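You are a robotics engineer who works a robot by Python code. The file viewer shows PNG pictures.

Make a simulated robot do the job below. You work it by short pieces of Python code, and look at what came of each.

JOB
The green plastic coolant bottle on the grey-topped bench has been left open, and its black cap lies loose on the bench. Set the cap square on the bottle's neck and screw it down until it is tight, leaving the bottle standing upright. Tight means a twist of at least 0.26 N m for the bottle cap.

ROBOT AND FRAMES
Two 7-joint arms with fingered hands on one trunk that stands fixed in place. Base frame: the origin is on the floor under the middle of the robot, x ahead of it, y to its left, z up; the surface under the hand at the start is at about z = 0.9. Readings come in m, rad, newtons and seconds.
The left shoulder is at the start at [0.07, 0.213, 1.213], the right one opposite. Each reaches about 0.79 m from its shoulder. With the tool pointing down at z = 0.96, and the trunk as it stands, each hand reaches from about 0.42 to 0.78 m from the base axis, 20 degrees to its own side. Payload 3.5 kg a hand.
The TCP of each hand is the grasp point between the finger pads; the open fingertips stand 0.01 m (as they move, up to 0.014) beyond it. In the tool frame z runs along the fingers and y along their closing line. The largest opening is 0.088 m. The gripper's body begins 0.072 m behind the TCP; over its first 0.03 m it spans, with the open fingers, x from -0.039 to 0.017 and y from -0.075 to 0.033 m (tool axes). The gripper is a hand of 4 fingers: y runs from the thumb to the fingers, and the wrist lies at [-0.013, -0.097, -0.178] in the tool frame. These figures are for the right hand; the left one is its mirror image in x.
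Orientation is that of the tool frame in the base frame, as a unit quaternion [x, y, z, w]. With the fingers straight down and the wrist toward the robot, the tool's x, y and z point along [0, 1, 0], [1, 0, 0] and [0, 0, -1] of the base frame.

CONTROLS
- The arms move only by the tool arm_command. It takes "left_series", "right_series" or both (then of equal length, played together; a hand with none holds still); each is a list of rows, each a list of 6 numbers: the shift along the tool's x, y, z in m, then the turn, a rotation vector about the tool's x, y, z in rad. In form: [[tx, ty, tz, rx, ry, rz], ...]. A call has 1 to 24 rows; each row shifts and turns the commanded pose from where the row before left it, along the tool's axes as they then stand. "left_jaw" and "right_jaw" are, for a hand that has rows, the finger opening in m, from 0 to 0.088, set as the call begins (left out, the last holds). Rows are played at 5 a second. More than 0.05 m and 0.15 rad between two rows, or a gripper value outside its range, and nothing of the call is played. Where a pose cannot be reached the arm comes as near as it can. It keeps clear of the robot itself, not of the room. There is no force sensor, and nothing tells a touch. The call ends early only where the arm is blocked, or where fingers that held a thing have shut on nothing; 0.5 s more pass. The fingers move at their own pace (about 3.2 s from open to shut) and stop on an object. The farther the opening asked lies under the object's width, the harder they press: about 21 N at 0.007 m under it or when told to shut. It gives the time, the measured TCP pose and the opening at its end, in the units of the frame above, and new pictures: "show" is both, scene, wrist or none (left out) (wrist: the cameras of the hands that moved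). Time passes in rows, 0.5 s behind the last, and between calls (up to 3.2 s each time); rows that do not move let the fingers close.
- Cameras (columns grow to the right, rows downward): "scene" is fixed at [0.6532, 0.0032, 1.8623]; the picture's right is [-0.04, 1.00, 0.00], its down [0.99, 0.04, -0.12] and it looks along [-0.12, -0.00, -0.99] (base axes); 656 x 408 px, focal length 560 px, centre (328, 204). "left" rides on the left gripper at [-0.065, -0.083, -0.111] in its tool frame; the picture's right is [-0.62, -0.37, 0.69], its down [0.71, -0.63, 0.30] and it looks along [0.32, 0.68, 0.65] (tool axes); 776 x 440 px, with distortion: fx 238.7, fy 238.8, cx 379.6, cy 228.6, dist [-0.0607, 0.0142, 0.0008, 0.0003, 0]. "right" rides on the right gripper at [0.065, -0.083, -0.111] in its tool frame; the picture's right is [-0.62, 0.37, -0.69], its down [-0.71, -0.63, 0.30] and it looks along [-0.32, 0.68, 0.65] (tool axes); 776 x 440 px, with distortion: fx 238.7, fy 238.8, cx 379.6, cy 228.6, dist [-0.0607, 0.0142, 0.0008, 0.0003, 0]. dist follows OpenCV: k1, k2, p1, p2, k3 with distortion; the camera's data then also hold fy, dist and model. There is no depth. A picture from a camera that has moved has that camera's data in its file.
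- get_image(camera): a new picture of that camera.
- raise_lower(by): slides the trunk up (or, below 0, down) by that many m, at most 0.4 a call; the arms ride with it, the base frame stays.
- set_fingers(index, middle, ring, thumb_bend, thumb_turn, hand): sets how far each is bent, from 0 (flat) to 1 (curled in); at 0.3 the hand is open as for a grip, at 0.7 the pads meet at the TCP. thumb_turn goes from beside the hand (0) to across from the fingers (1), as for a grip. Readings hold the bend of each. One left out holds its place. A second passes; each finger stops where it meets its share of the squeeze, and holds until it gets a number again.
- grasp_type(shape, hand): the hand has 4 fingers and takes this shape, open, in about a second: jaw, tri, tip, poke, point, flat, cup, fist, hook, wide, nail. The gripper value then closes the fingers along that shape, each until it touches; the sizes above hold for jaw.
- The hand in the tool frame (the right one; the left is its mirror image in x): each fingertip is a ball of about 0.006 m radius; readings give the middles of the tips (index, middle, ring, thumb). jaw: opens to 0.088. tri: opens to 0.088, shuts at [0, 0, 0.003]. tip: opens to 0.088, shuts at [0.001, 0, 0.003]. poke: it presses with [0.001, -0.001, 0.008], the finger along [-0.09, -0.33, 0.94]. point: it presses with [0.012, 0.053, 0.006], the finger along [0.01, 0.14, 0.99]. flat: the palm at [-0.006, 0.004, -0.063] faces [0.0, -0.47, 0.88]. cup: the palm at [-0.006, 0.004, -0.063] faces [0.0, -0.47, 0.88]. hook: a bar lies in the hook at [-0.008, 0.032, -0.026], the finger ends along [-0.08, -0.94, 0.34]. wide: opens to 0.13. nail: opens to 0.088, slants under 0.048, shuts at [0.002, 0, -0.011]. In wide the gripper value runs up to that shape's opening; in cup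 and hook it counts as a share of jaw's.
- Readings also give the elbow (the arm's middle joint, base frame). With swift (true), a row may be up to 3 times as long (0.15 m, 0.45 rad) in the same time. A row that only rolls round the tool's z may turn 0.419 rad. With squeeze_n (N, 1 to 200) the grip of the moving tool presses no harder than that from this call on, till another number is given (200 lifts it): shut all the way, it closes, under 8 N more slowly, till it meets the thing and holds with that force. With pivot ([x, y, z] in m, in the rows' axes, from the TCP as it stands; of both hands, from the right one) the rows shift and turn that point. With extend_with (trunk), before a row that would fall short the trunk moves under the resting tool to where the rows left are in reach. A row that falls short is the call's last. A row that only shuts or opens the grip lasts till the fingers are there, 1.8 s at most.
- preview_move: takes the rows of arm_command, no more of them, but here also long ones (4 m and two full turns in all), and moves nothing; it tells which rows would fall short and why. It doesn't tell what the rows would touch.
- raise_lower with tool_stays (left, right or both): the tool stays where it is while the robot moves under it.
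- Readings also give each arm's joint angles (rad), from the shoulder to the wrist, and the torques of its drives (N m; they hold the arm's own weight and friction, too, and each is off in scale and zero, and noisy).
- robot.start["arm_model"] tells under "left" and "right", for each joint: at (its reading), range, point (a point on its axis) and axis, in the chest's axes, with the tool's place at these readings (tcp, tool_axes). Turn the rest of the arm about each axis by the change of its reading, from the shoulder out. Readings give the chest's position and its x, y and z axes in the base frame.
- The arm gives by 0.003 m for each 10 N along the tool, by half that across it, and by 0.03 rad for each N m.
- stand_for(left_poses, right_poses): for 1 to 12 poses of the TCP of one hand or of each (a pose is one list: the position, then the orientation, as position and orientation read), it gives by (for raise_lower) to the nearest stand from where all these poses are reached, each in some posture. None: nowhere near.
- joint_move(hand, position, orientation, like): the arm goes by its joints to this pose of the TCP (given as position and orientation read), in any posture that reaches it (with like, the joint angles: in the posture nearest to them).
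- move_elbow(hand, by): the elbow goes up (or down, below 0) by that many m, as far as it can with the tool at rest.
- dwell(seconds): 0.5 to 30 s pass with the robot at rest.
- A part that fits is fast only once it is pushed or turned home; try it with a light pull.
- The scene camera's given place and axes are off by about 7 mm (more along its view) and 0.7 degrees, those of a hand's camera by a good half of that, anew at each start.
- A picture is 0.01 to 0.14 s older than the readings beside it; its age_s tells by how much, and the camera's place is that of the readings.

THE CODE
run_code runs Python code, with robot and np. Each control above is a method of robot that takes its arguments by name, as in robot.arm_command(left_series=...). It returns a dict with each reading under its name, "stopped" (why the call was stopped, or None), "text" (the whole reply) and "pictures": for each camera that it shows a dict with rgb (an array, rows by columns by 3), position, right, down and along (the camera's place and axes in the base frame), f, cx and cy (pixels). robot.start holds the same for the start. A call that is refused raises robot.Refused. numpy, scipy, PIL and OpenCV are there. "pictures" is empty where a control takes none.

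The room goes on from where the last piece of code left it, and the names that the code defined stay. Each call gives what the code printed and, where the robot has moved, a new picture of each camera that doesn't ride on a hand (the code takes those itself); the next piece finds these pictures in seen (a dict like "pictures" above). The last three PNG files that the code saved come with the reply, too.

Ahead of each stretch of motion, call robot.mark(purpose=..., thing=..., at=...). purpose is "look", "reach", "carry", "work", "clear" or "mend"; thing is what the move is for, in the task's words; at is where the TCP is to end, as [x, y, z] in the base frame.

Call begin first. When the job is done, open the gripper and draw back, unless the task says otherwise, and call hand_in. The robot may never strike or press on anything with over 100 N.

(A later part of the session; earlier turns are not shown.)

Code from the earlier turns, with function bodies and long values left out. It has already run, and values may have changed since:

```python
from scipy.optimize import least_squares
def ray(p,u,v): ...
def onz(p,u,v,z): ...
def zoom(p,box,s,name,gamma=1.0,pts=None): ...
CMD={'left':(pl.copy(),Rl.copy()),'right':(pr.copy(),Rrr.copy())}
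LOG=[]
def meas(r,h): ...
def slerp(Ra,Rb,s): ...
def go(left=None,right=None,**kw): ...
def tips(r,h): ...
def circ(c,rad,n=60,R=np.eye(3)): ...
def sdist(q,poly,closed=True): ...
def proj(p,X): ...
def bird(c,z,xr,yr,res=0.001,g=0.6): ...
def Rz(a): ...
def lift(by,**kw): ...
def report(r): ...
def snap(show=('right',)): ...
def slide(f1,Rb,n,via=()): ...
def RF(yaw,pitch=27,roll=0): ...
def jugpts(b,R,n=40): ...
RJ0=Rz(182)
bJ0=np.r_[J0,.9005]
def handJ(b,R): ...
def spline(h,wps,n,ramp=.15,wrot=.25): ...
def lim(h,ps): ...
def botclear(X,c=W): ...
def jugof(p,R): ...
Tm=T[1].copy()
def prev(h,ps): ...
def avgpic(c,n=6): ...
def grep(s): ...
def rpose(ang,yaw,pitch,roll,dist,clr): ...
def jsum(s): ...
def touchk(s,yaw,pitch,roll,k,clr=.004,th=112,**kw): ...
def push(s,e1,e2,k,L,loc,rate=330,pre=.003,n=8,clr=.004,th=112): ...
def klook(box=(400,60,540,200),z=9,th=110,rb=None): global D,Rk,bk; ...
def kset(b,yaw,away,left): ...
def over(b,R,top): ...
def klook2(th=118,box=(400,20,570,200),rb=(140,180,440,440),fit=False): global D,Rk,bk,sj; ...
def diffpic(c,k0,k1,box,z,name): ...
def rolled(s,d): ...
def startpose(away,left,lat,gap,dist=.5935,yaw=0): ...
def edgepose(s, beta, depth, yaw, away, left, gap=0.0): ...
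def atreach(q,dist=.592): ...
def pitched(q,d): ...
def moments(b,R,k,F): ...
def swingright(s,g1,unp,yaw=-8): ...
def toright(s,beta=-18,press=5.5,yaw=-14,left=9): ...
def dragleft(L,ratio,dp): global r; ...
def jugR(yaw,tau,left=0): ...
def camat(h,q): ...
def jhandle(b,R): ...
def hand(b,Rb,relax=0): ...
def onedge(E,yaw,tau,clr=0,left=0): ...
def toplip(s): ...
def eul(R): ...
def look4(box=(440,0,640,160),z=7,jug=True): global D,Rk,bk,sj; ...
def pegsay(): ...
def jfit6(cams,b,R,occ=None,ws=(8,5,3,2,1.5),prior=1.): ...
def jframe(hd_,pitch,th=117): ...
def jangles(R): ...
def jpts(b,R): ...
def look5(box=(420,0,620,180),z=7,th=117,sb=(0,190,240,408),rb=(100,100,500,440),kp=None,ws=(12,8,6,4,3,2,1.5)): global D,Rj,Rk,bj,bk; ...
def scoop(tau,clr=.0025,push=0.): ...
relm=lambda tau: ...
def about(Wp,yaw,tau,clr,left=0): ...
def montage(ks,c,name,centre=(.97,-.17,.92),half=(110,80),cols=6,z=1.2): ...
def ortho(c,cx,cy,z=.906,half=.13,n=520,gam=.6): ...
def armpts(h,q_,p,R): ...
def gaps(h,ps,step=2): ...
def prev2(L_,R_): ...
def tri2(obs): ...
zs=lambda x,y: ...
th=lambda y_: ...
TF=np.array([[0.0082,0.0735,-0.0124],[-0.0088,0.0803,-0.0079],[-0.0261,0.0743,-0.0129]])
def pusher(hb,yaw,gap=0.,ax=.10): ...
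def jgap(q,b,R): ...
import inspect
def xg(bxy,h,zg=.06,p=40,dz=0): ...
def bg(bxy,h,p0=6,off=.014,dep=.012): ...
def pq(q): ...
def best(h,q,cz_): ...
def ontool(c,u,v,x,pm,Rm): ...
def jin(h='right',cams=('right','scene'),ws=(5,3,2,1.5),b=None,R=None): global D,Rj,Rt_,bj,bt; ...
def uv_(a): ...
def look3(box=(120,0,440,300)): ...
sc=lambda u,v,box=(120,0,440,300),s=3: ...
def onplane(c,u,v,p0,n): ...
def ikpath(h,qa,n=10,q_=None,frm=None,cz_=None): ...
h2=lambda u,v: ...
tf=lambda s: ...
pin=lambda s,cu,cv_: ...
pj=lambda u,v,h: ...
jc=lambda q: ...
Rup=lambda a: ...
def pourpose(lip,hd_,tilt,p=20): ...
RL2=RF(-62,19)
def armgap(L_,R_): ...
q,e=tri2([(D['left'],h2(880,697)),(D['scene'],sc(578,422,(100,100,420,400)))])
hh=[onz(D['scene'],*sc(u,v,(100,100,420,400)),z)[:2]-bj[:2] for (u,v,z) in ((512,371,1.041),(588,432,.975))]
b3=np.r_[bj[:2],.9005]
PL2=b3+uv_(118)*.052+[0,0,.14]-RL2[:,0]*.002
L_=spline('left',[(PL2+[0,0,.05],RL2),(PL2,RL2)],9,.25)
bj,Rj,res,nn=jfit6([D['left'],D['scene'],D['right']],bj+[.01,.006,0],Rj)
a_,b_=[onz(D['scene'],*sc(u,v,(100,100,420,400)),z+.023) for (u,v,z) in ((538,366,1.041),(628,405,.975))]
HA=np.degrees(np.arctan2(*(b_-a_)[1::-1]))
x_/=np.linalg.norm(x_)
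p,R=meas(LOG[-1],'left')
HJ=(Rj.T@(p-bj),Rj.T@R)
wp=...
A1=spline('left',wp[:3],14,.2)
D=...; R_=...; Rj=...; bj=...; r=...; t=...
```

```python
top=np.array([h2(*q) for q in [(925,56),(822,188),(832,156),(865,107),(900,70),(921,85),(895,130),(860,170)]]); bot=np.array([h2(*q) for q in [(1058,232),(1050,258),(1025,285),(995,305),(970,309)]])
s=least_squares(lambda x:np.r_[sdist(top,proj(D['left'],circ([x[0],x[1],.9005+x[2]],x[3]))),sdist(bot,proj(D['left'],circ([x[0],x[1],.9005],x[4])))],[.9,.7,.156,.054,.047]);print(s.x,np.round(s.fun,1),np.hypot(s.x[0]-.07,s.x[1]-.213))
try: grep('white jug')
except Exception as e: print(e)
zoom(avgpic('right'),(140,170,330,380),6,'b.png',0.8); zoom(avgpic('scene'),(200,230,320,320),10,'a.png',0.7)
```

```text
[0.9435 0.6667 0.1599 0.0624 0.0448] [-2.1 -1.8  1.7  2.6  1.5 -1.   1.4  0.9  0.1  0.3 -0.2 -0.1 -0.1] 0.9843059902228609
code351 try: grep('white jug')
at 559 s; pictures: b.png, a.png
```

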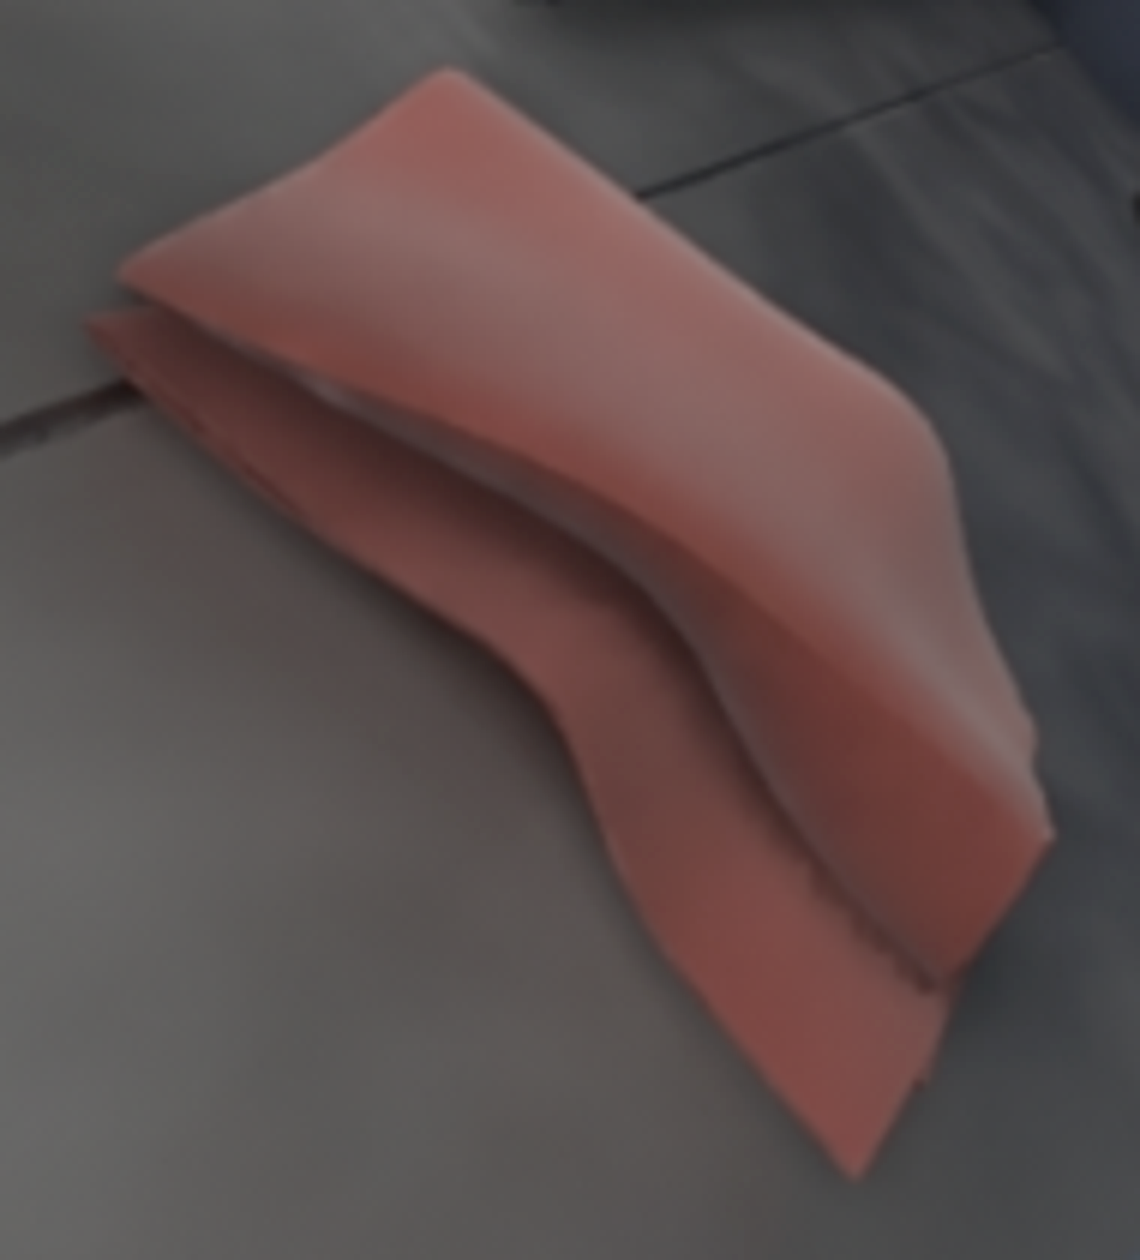

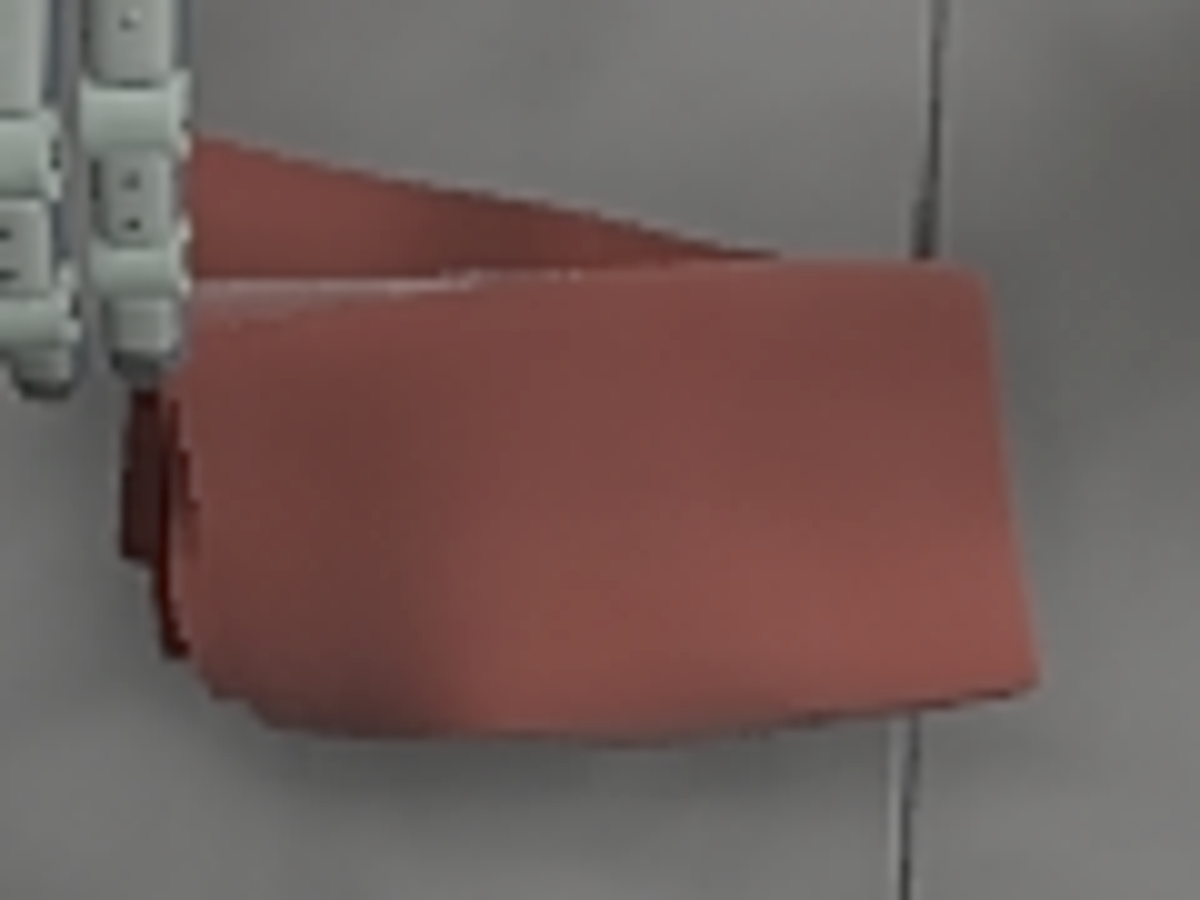

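```python
SHOW=['left']
g_=handJ(bJ0+[.001,0,.0005],RJ0)
r=go(left=spline('left',[g_],4,.3)); r=go(left=[g_],left_jaw=.036)
robot.mark(purpose='clear',thing='clear jug',at=[.58,.42,1.17])
L_=spline('left',[(g_[0]+[0,0,.06],g_[1]),(np.array([.585,.50,1.17]),RF(35,22))],9,.25); print(lim('left',L_))
r=go(left=L_); D=snap(())
b_,R_,res,nn=jfit6([D['left']],bJ0,RJ0,ws=(3,2)); print(b_,R_[:,2])
zoom(D['left'],(0,0,776,440),2,'c.png',0.8,proj(D['left'],jugpts(bJ0,RJ0)))
zr=lambda u,v:(140+u/6,170+v/6); zs=lambda u,v:(200+u/10,230+v/10)
def edgept(uvr,a,b):
    o,w1_=ray(D['scene'],*a); _,w2_=ray(D['scene'],*b); return onplane(D['right'],*uvr,o,np.cross(w1_,w2_))
for uv in ((85,318),(200,430),(330,535),(480,635),(555,715),(620,880),(720,1030),(855,1180)): print('lower',edgept(zr(*uv),zs(195,135),zs(775,255)).round(4))
for uv in ((120,272),(320,395),(500,490),(660,600),(760,780),(935,990)): print('fold under',edgept(zr(*uv),zs(195,283),zs(975,262)).round(4))
for uv in ((320,365),(560,470),(800,630),(1053,835)): print('fold top',edgept(zr(*uv),zs(195,325),zs(600,275)).round(4))
```

```text
t 560.2 stopped None chest [0.0042, 0.0017, 1.2107]
left [0.6268 0.5806 1.0404] err mm [0.1 0.6 1.2] rot [-0.0028  0.0015  0.0049] w 0.0 bend [0.7, 0.7, 0.7, 0.7, 1.0]
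   tips [[-0.0031, 0.0075, 0.0027], [0.0094, 0.0042, 0.0032], [0.0227, 0.0064, 0.0004], [0.0, -0.0044, 0.0023]]
   q [1.745, 1.04, 1.323, 1.117, 0.82, 0.651, -0.892] tau [12.35, -2.29, 6.18, -1.17, -1.1, 0.57, 0.13]
t 561.8 stopped None chest [0.004, 0.0015, 1.2107]
left [0.6266 0.5804 1.0409] err mm [-0.1  0.4  1.7] rot [-0.0011  0.0004  0.0068] w 0.0346 bend [0.53, 0.54, 0.54, 0.55, 1.0]
   tips [[-0.0048, 0.0253, 0.0024], [0.0091, 0.0243, 0.0031], [0.0228, 0.0248, -0.0003], [0.0004, -0.0239, 0.003]]
   q [1.747, 1.04, 1.321, 1.117, 0.82, 0.653, -0.892] tau [11.66, -2.23, 6.03, -1.4, -0.92, 0.41, 0.11]
(np.float64(0.031), np.float64(0.067))
t 564.6 stopped None chest [0.0048, 0.0015, 1.2112]
left [0.5826 0.499  1.1712] err mm [-2.4 -1.   1.2] rot [-0.0014 -0.0014  0.0004] w 0.0349 bend [0.53, 0.54, 0.54, 0.55, 1.0]
   tips [[-0.0054, 0.0234, 0.0026], [0.0091, 0.0243, 0.0031], [0.0228, 0.0248, -0.0003], [0.0004, -0.0239, 0.003]]
   q [2.053, 1.18, 1.475, 1.536, 1.234, 0.634, -0.822] tau [8.89, -5.45, 6.26, -1.25, -0.99, 0.37, 0.1]
[0.6518 0.6358 0.8991] [ 0.0093 -0.0056  0.9999]
lower [ 0.6367 -0.0366  0.8985]
lower [ 0.6334 -0.056   0.9008]
lower [ 0.6301 -0.0759  0.9054]
lower [ 0.6266 -0.0969  0.9124]
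lower [ 0.6244 -0.1101  0.9131]
lower [ 0.6208 -0.1307  0.9046]
lower [ 0.6169 -0.1532  0.9009]
lower [ 0.6125 -0.179   0.9009]
fold under [ 0.6303 -0.0384  0.9121]
fold under [ 0.6319 -0.063   0.9173]
fold under [ 0.6335 -0.0851  0.9239]
fold under [ 0.635  -0.1081  0.9273]
fold under [ 0.6363 -0.1349  0.9168]
fold under [ 0.6386 -0.1754  0.9088]
fold top [ 0.6285 -0.0614  0.9231]
fold top [ 0.633  -0.0881  0.9321]
fold top [ 0.6387 -0.1229  0.9357]
fold top [ 0.6461 -0.17    0.9351]
at 565 s; pictures: scene, c.png
```

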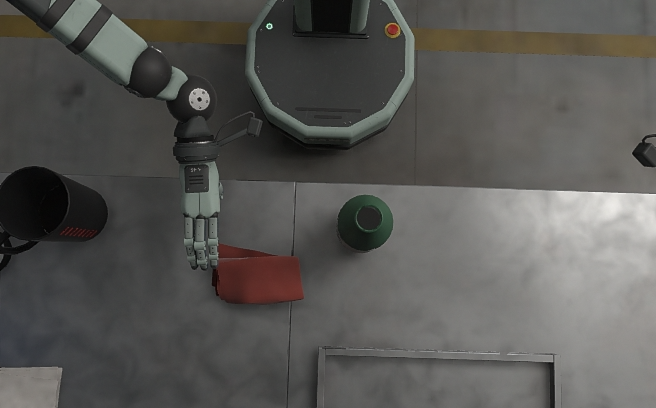

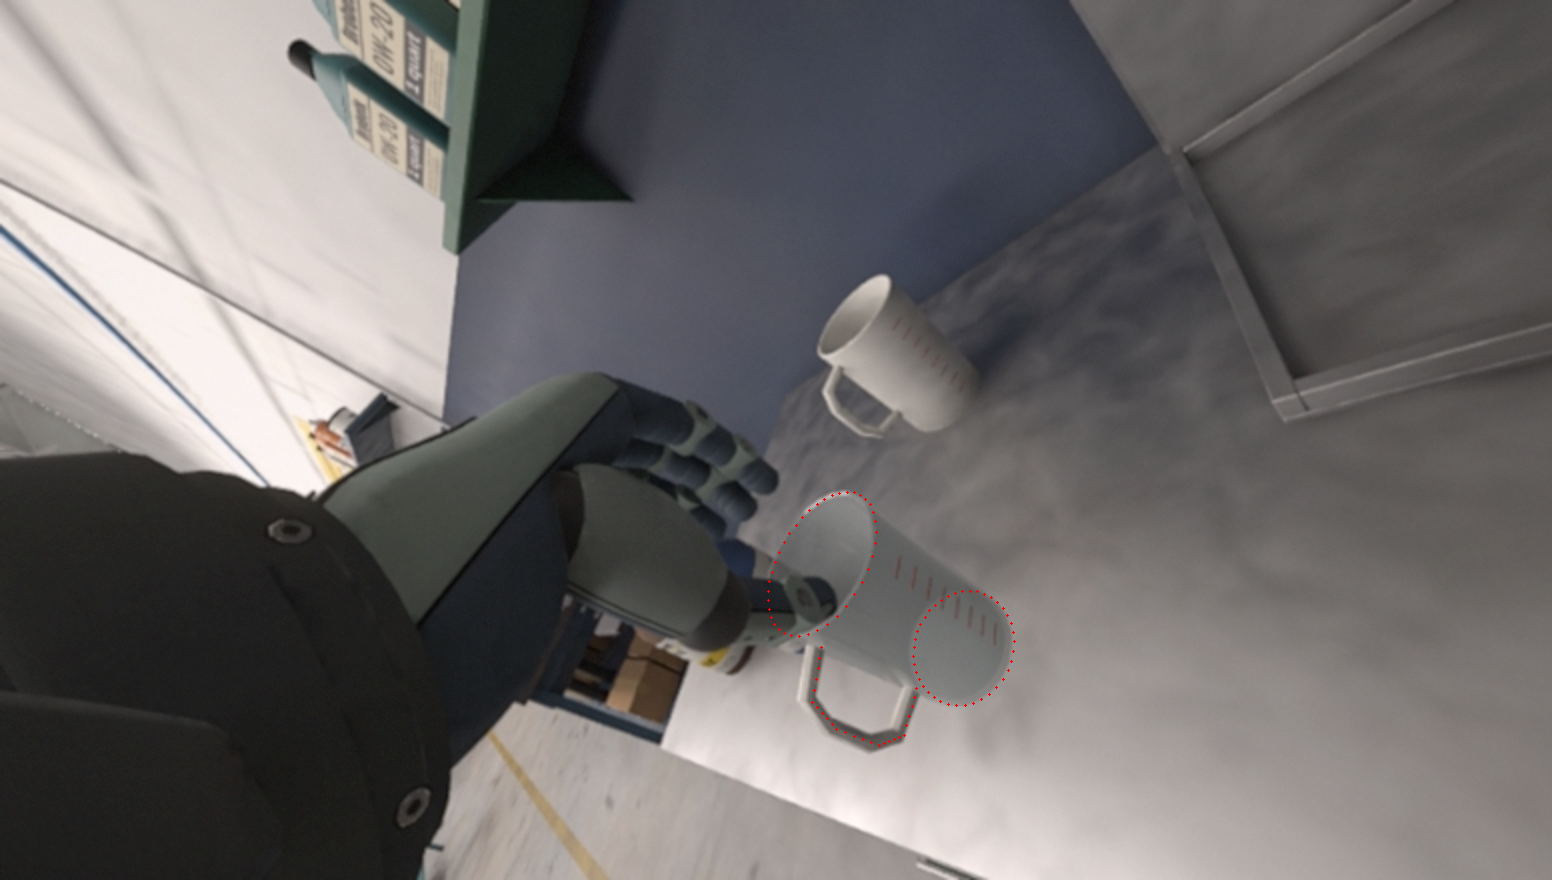

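```python
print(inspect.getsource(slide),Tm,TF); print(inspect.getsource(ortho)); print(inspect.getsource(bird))
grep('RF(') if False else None
SHOW=['right']
robot.mark(purpose='mend',thing='red rag, to unfold it',at=[.56,-.15,.90])
r=robot.set_fingers(index=.08,middle=.08,ring=.08,thumb_bend=.1,thumb_turn=0,hand='right'); LOG.append(r); report(r)
for R in (RF(-12,22,6),RF(-12,15,3),RF(-12,15,0),RF(-12,8,2)):
    T_=np.array([[0.0101,0.0765,-0.0146],[-0.0086,0.0802,-0.0073],[-0.0266,0.0741,-0.0126],[0.0905,-0.036,-0.0741],[.065,-.083,-.111]]); print(((T_-T_[1])@R.T).round(4).tolist())
```

```text
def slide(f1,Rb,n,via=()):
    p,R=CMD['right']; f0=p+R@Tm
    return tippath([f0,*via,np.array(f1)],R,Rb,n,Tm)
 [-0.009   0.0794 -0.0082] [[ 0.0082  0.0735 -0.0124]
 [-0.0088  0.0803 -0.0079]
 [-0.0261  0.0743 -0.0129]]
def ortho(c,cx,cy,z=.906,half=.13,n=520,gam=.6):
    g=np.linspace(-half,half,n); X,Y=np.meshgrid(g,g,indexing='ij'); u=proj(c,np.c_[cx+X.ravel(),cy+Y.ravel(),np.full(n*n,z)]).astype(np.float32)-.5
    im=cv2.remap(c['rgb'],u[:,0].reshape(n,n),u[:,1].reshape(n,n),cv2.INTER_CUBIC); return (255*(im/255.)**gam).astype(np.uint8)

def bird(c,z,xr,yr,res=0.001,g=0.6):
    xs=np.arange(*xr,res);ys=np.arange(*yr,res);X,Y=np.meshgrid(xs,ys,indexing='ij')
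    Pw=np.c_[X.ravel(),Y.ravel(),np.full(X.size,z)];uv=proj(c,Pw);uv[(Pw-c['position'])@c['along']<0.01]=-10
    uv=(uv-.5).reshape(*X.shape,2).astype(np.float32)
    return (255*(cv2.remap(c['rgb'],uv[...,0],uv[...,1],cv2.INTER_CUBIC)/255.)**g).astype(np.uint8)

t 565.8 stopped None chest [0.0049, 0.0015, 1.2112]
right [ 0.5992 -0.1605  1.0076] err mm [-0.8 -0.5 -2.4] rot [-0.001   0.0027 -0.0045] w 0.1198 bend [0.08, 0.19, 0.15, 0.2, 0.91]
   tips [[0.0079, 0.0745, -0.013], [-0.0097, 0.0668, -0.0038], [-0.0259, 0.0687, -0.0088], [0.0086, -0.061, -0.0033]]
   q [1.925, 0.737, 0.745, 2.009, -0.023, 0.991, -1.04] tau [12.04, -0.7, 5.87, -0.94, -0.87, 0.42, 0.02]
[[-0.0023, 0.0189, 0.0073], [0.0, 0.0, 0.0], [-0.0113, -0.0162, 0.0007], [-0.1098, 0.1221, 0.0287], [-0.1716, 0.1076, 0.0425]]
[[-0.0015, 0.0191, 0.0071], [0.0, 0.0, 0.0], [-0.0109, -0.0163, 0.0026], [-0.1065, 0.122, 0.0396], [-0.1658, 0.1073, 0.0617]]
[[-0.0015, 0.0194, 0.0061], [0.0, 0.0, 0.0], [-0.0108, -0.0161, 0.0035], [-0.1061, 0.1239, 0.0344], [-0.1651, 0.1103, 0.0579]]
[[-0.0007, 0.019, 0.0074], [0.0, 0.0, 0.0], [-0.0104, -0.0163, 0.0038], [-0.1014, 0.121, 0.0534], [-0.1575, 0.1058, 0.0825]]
at 566 s; pictures: scene
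```

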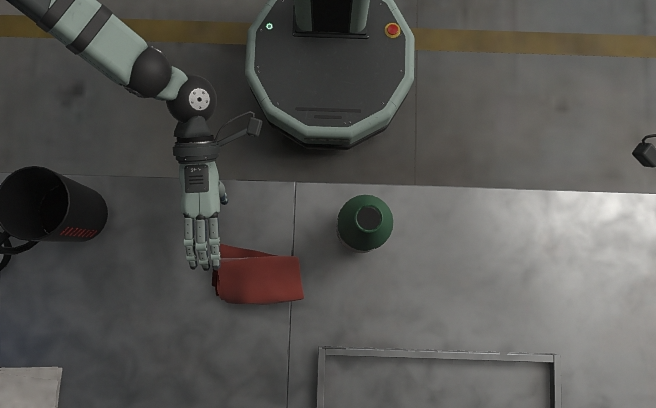

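```python
Rn=RF(0,15,0)
a=slide([.627,-.168,.93],Rn,14,via=[[.64,-.168,.99]])
LV=(np.array([.43,.08,1.02]),RF(-55,40))
L_=spline('left',[(np.array([.45,.28,1.12]),RF(-15,30)),LV],20,.2)
sv=CMD['right'];CMD['right']=a[-1]; a+=slide([.627,-.168,.901],Rn,6); CMD['right']=sv
print(lim('left',L_),lim('right',a),gaps('left',L_),gaps('right',a),armgap(L_,a)); t=prev2(L_,a); print(t[:60])
if t.startswith('every'):
    r=go(left=L_,right=a); print(tips(r,'right'))
    b=slide([.577,-.172,.901],Rn,8); print(armgap([LV]*8,b))
    r=go(right=b); D=snap(())
    zoom(D['scene'],(150,140,370,330),5,'a.png',0.7); zoom(D['right'],(0,0,776,440),2,'b.png',0.7); zoom(D['left'],(0,0,776,440),2,'c.png',0.7)
```

```text
(np.float64(0.032), np.float64(0.107)) (np.float64(0.011), np.float64(0.032)) ('bottle 0.090 black 0.456 table 0.157 ikerr -0.012', array([ 1.23,  1.26,  1.46,  2.34, -0.06,  0.15, -1.92])) ('bottle 0.146 black 0.157 table -0.002 ikerr -0.000', array([ 1.67,  0.63,  0.87,  1.89,  0.44,  0.92, -0.65])) 0.13
every row is in reach
left fingertips at the last pose, as n
t 571.0 stopped None chest [0.0018, 0.0009, 1.2117]
right [ 0.5526 -0.1611  0.8746] err mm [ 0.2 -2.1  2.1] rot [-0.0023 -0.0148  0.0068] w 0.1302 bend [0.07, 0.05, 0.08, 0.13, 0.35]
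   tips [[0.0072, 0.0756, -0.0139], [-0.0096, 0.0842, -0.0105], [-0.0252, 0.0754, -0.013], [0.0727, -0.0527, -0.0358]]
   q [1.655, 0.641, 0.881, 1.881, 0.396, 0.93, -0.7] tau [10.54, -0.07, 5.0, -0.76, -0.21, 0.03, 0.08]
[[ 0.6215 -0.1534  0.9086]
 [ 0.6308 -0.1701  0.9077]
 [ 0.6218 -0.1858  0.9078]
 [ 0.4916 -0.0888  0.8945]]
0.13
t 573.1 stopped None chest [0.0027, 0.0001, 1.2116]
right [ 0.503  -0.1664  0.8733] err mm [ 0.6 -3.4  0.8] rot [-0.004 -0.012 -0.002] w 0.1326 bend [0.07, 0.04, 0.08, 0.11, 0.35]
   tips [[0.0078, 0.0743, -0.0129], [-0.0091, 0.0839, -0.0124], [-0.0252, 0.0754, -0.013], [0.075, -0.0535, -0.0411]]
   q [1.667, 0.698, 0.84, 2.068, 0.412, 1.075, -0.658] tau [10.45, 0.84, 4.08, 0.83, -0.14, 0.08, 0.04]
at 573 s; pictures: scene, a.png, b.png, c.png
```

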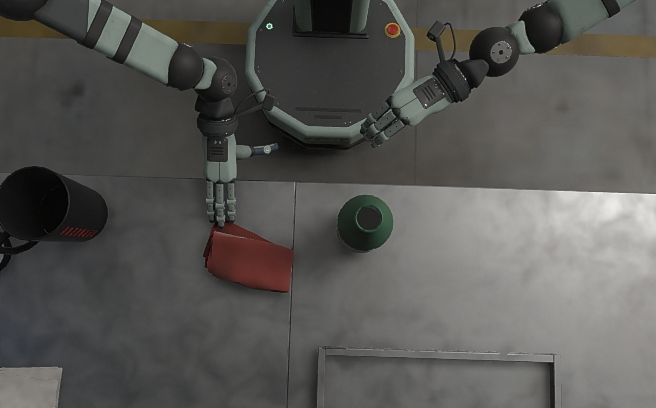

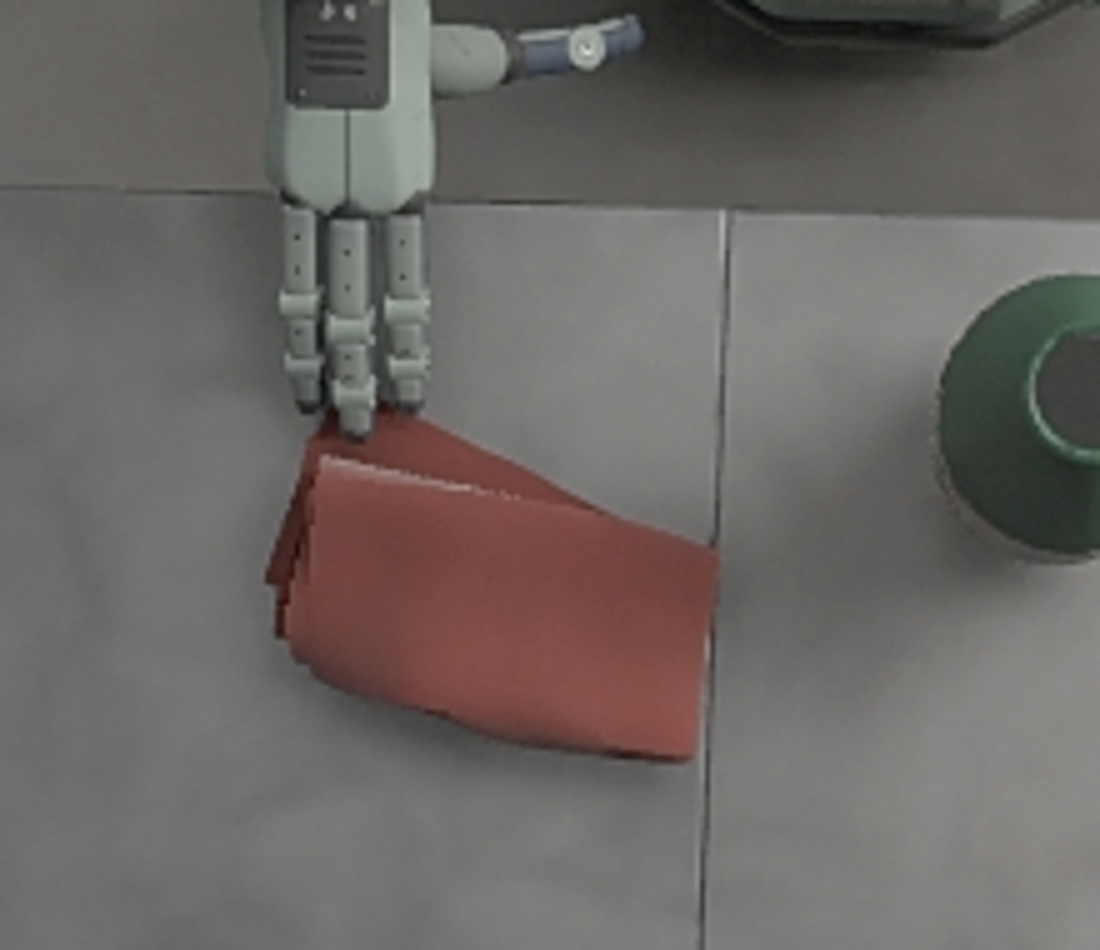

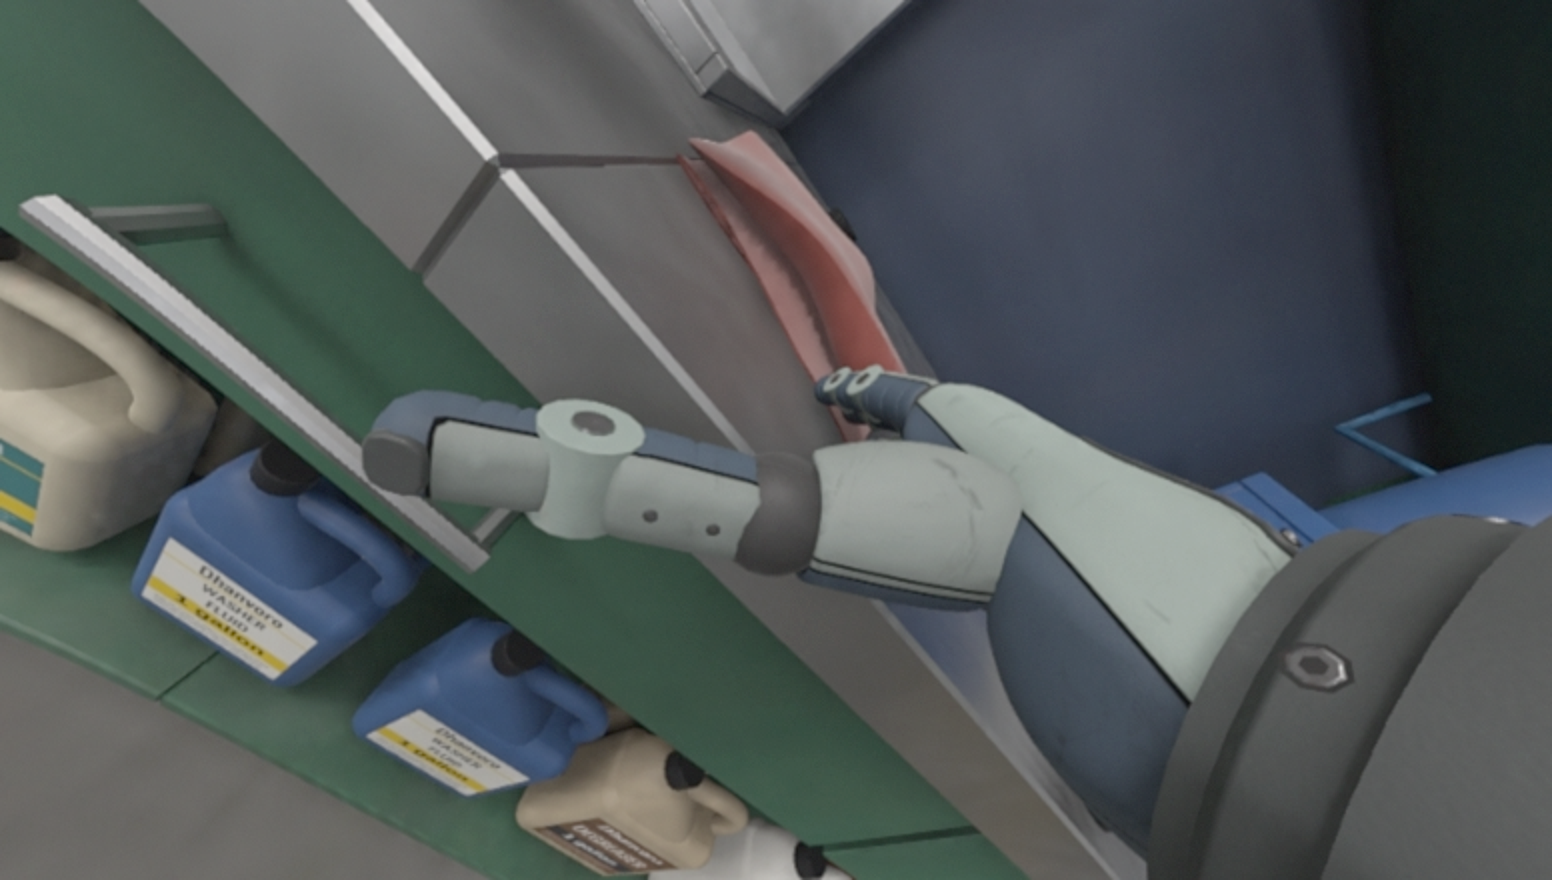

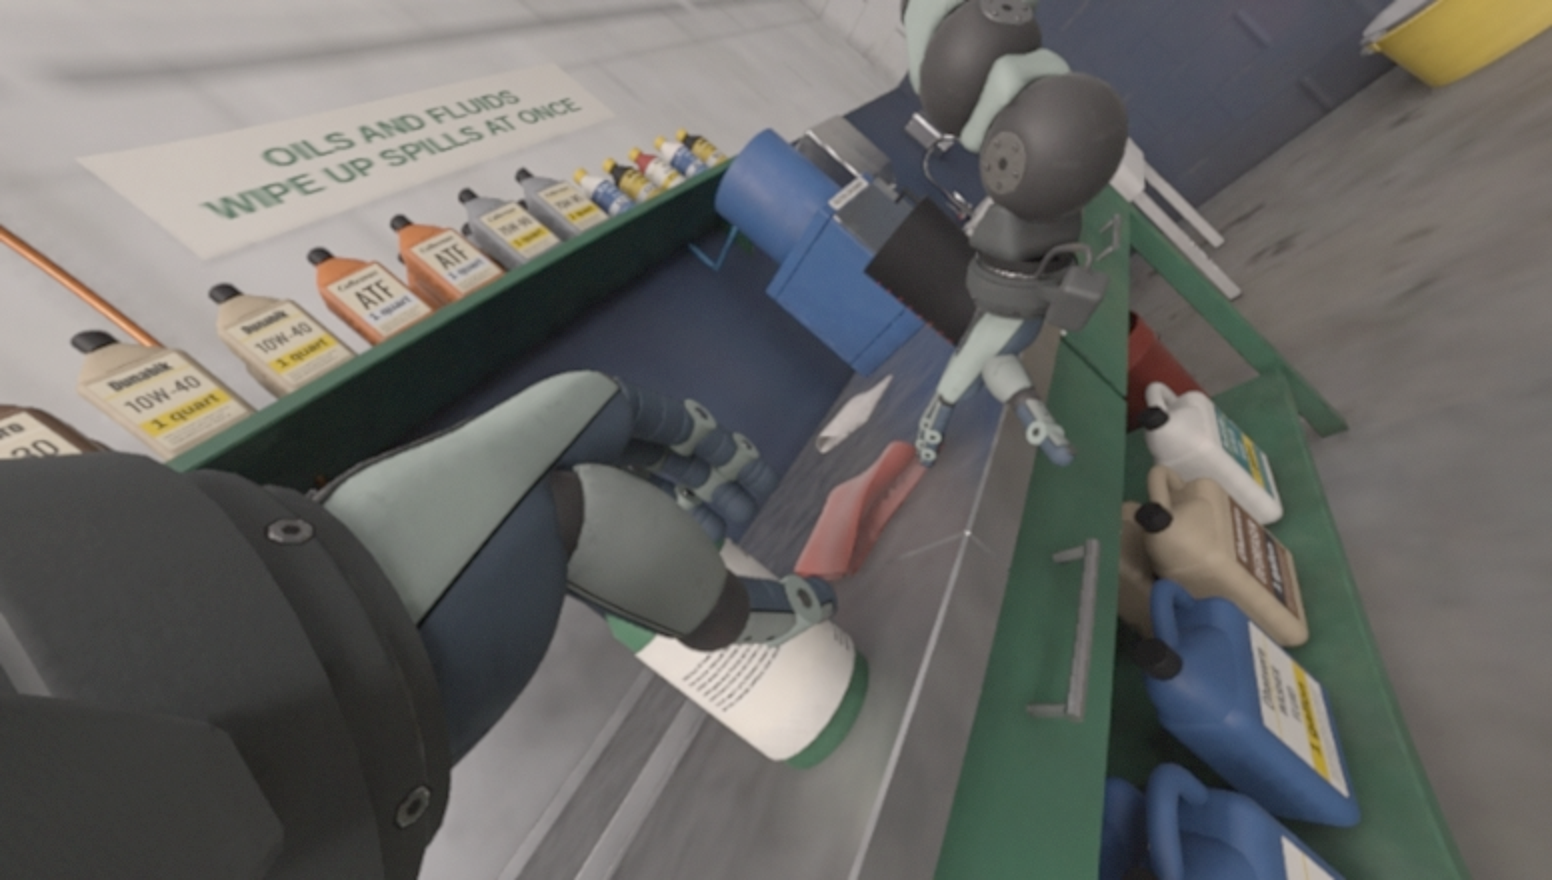

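```python
a=slide([.57,-.165,.975],RF(-5,25,0),7,via=[[.572,-.172,.95]])
r=go(right=a)
r=robot.grasp_type(shape='jaw',hand='right'); LOG.append(r)
Rp=RF(-14,50); PRE=(np.array([.555,-.10,.955]),Rp)
a=spline('right',[(np.array([.52,-.13,.965]),RF(-9,38)),PRE],10,.3); print(armgap([LV]*10,a),gaps('right',a),prev('right',a))
r=go(right=a,right_jaw=.036); D=snap(())
zoom(avgpic('scene'),(190,200,310,310),10,'a.png',0.7); zoom(avgpic('right'),(200,120,520,400),4,'b.png',0.7); zoom(avgpic('left'),(340,170,520,330),7,'c.png',0.7)
```

```text
t 576.0 stopped None chest [0.0027, -0.0001, 1.2115]
right [ 0.5034 -0.1511  0.9315] err mm [ 0.9 -1.  -2.5] rot [-0.0043  0.0001  0.0023] w 0.1325 bend [0.07, 0.08, 0.08, 0.11, 0.35]
   tips [[0.0078, 0.0743, -0.0129], [-0.0091, 0.0803, -0.0085], [-0.0252, 0.0754, -0.013], [0.075, -0.0535, -0.0411]]
   q [1.265, 0.754, 1.55, 2.168, 1.133, 1.384, -0.407] tau [10.64, 1.15, 6.09, 1.17, -0.29, 0.58, 0.08]
0.046 ('bottle 0.095 black 0.183 table 0.062 ikerr -0.000', array([ 1.21,  0.4 ,  1.44,  1.83,  1.13,  1.92, -0.25])) every row is in reach

t 580.0 stopped None chest [0.0035, 0.0025, 1.2115]
right [ 0.5562 -0.1003  0.9553] err mm [ 1.2 -0.3  0.3] rot [-0.0049 -0.0043 -0.008 ] w 0.0361 bend [0.54, 0.54, 0.53, 0.54, 1.0]
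   tips [[0.0043, 0.0239, 0.0031], [-0.009, 0.0237, 0.0031], [-0.0228, 0.0253, -0.0001], [-0.0004, -0.0254, 0.0034]]
   q [1.216, 0.396, 1.429, 1.82, 1.115, 1.92, -0.244] tau [12.71, 0.63, 5.38, 1.41, -0.01, 0.67, 0.07]
at 580 s; pictures: scene, a.png, b.png, c.png
```

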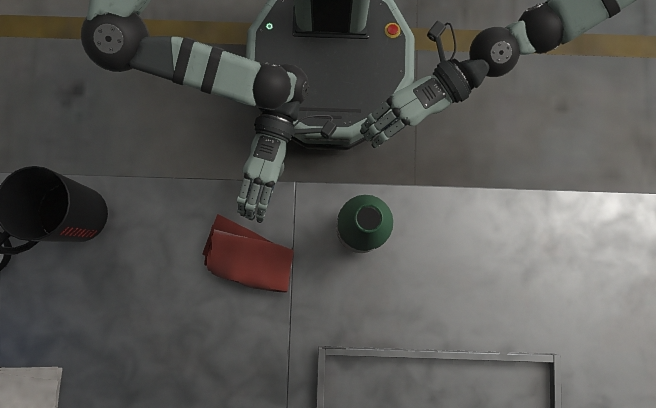

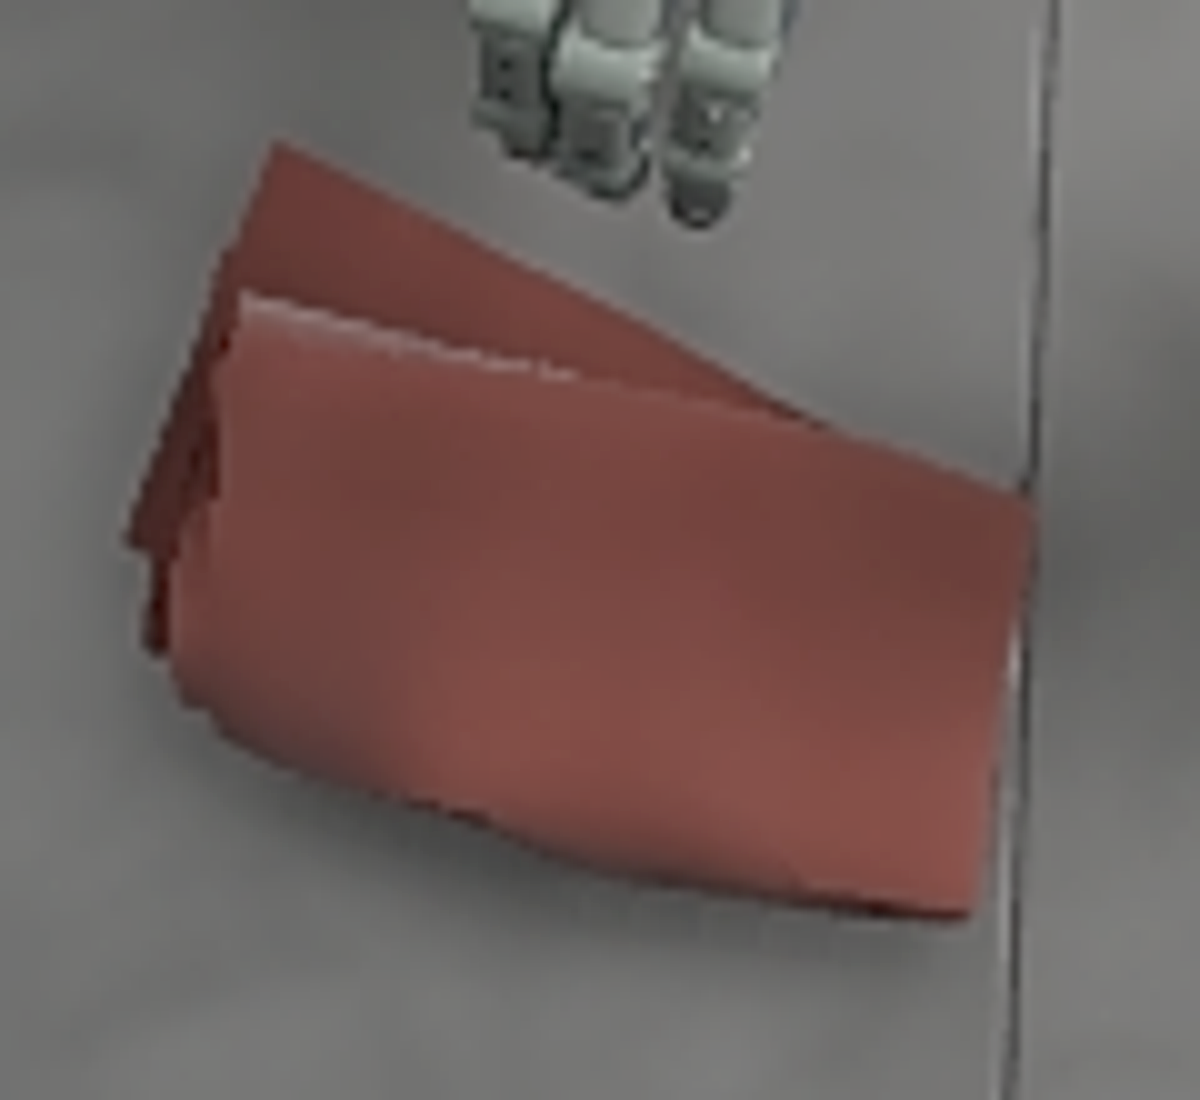

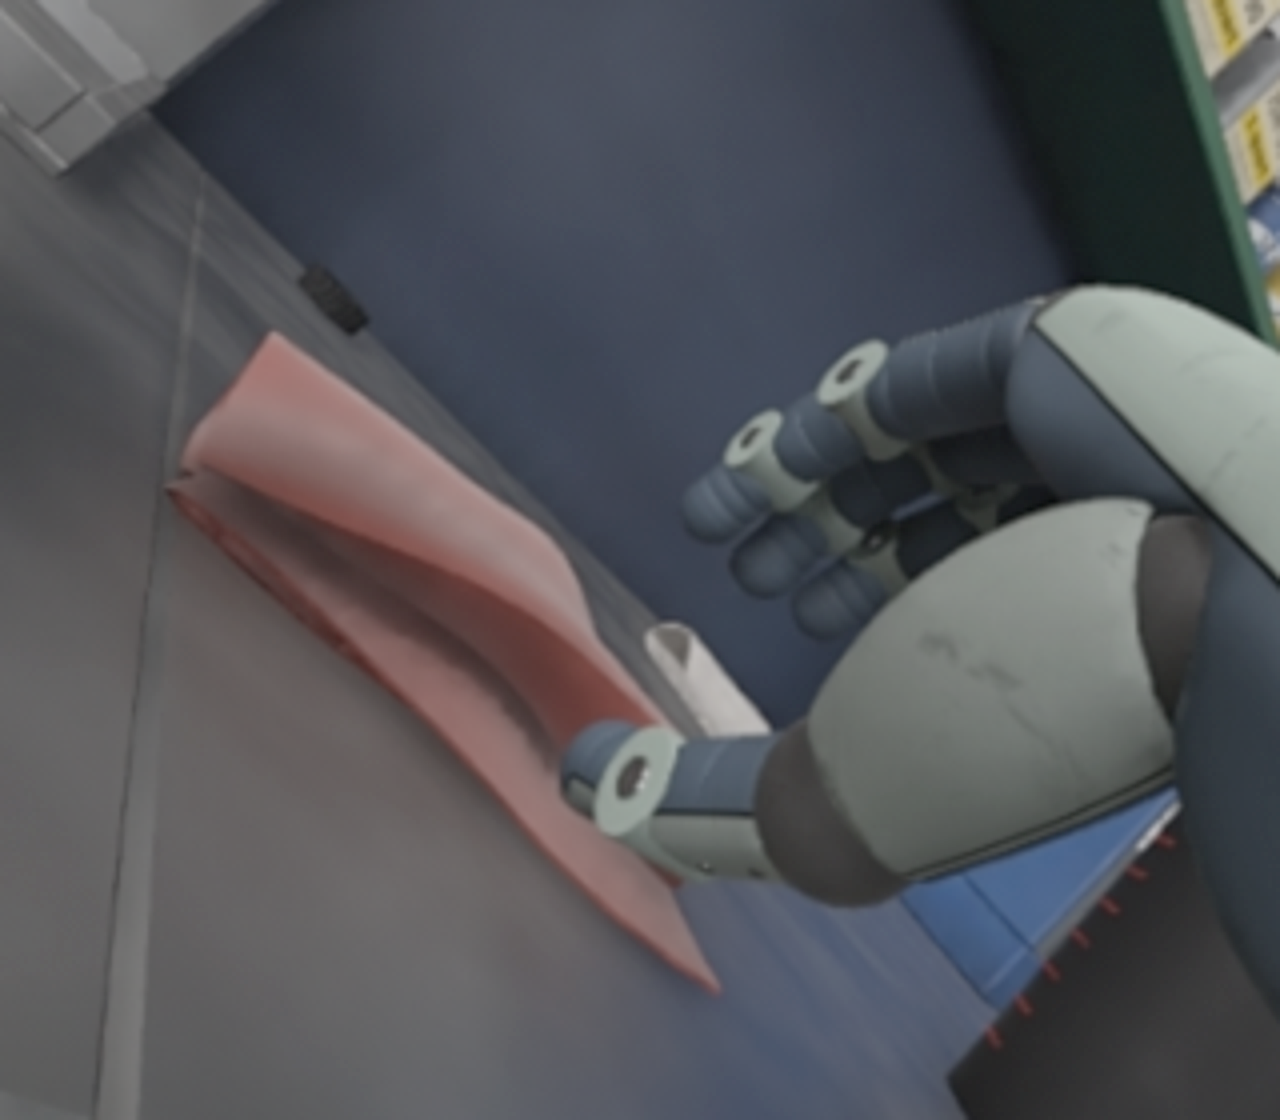

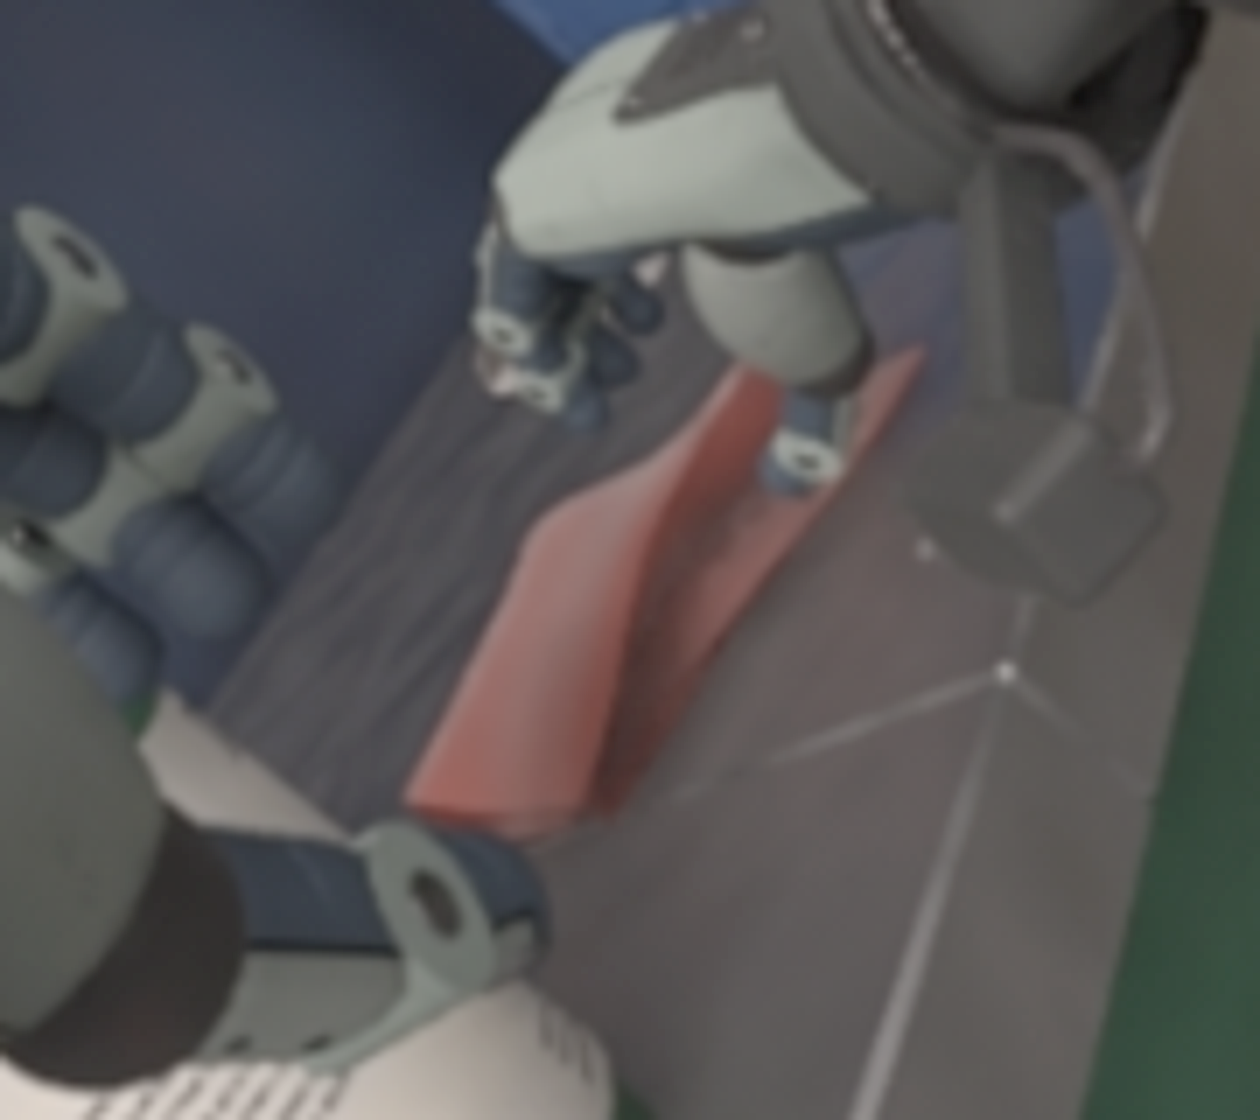

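```python
zr=lambda u,v:(200+u/4,120+v/4); zs=lambda u,v:(190+u/10,200+v/10)
E=[edgept(zr(*uv),zs(640,385),zs(1038,505)) for uv in ((200,468),(300,515),(400,553),(500,595))]; print(np.round(E,4))
print([edgept(zr(*uv),zs(278,140),zs(825,427)).round(4) for uv in ((330,620),(430,715),(520,820))])
r=lift(-.09,tool_stays='both')
e0=E[2]+(E[3]-E[2])*.4; Rp=RF(-10,50); tt=np.array([0,-.0254,.0034])
th_=np.r_[e0[:2],.9135]+.004*uv_(-12); G=(th_-Rp@tt,Rp); print(e0,G[0])
a=spline('right',[(G[0]-.022*uv_(-10)+[0,0,.004],Rp),G],8,.3); t=prev('right',a); print(t,gaps('right',a),armgap([LV]*8,a))
if t.startswith('every'):
    r=go(right=a); D=snap(()); zoom(D['scene'],(190,180,330,310),8,'a.png',0.7); zoom(D['right'],(200,120,520,400),4,'b.png',0.7); zoom(D['left'],(340,170,520,330),7,'c.png',0.7)
```

```text
[[ 0.6207 -0.048   0.9081]
 [ 0.6162 -0.0654  0.914 ]
 [ 0.6118 -0.0827  0.9215]
 [ 0.6069 -0.1019  0.9289]]
[array([ 0.6098, -0.0822,  0.9041]), array([ 0.5986, -0.1058,  0.9047]), array([ 0.5868, -0.1304,  0.9024])]
t 582.1 stopped None chest [0.0023, 0.0013, 1.1226]
right [ 0.5561 -0.1005  0.9556] err mm [0. 0. 0.] rot [-0.0049 -0.0043 -0.008 ] w 0.0361 bend [0.54, 0.54, 0.53, 0.54, 1.0]
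   tips [[0.0043, 0.0239, 0.0031], [-0.009, 0.0237, 0.0031], [-0.0228, 0.0253, -0.0001], [-0.0004, -0.0254, 0.0034]]
   q [1.176, 0.496, 1.775, 2.035, 1.044, 1.899, -0.658] tau [12.41, 0.52, 5.76, 1.13, -0.19, 0.72, 0.11]
[ 0.6099 -0.0904  0.9245] [ 0.6273 -0.0936  0.9351]
every row is in reach
 ('bottle 0.041 black 0.186 table 0.022 ikerr -0.000', array([ 1.64,  0.33,  1.18,  1.73,  1.01,  1.51, -0.18])) 0.047
t 584.7 stopped None chest [0.0025, 0.0015, 1.1226]
right [ 0.6268 -0.0942  0.9339] err mm [-0.5 -0.6 -1.2] rot [ 0.0014 -0.0014 -0.0029] w 0.0361 bend [0.54, 0.54, 0.53, 0.54, 1.0]
   tips [[0.0043, 0.0239, 0.0031], [-0.009, 0.0237, 0.0031], [-0.0228, 0.0253, -0.0001], [-0.0004, -0.0254, 0.0034]]
   q [1.618, 0.316, 1.199, 1.716, 1.101, 1.527, -0.11] tau [13.92, 1.29, 5.97, -0.53, 0.03, 0.89, -0.01]
at 585 s; pictures: scene, a.png, b.png, c.png
```

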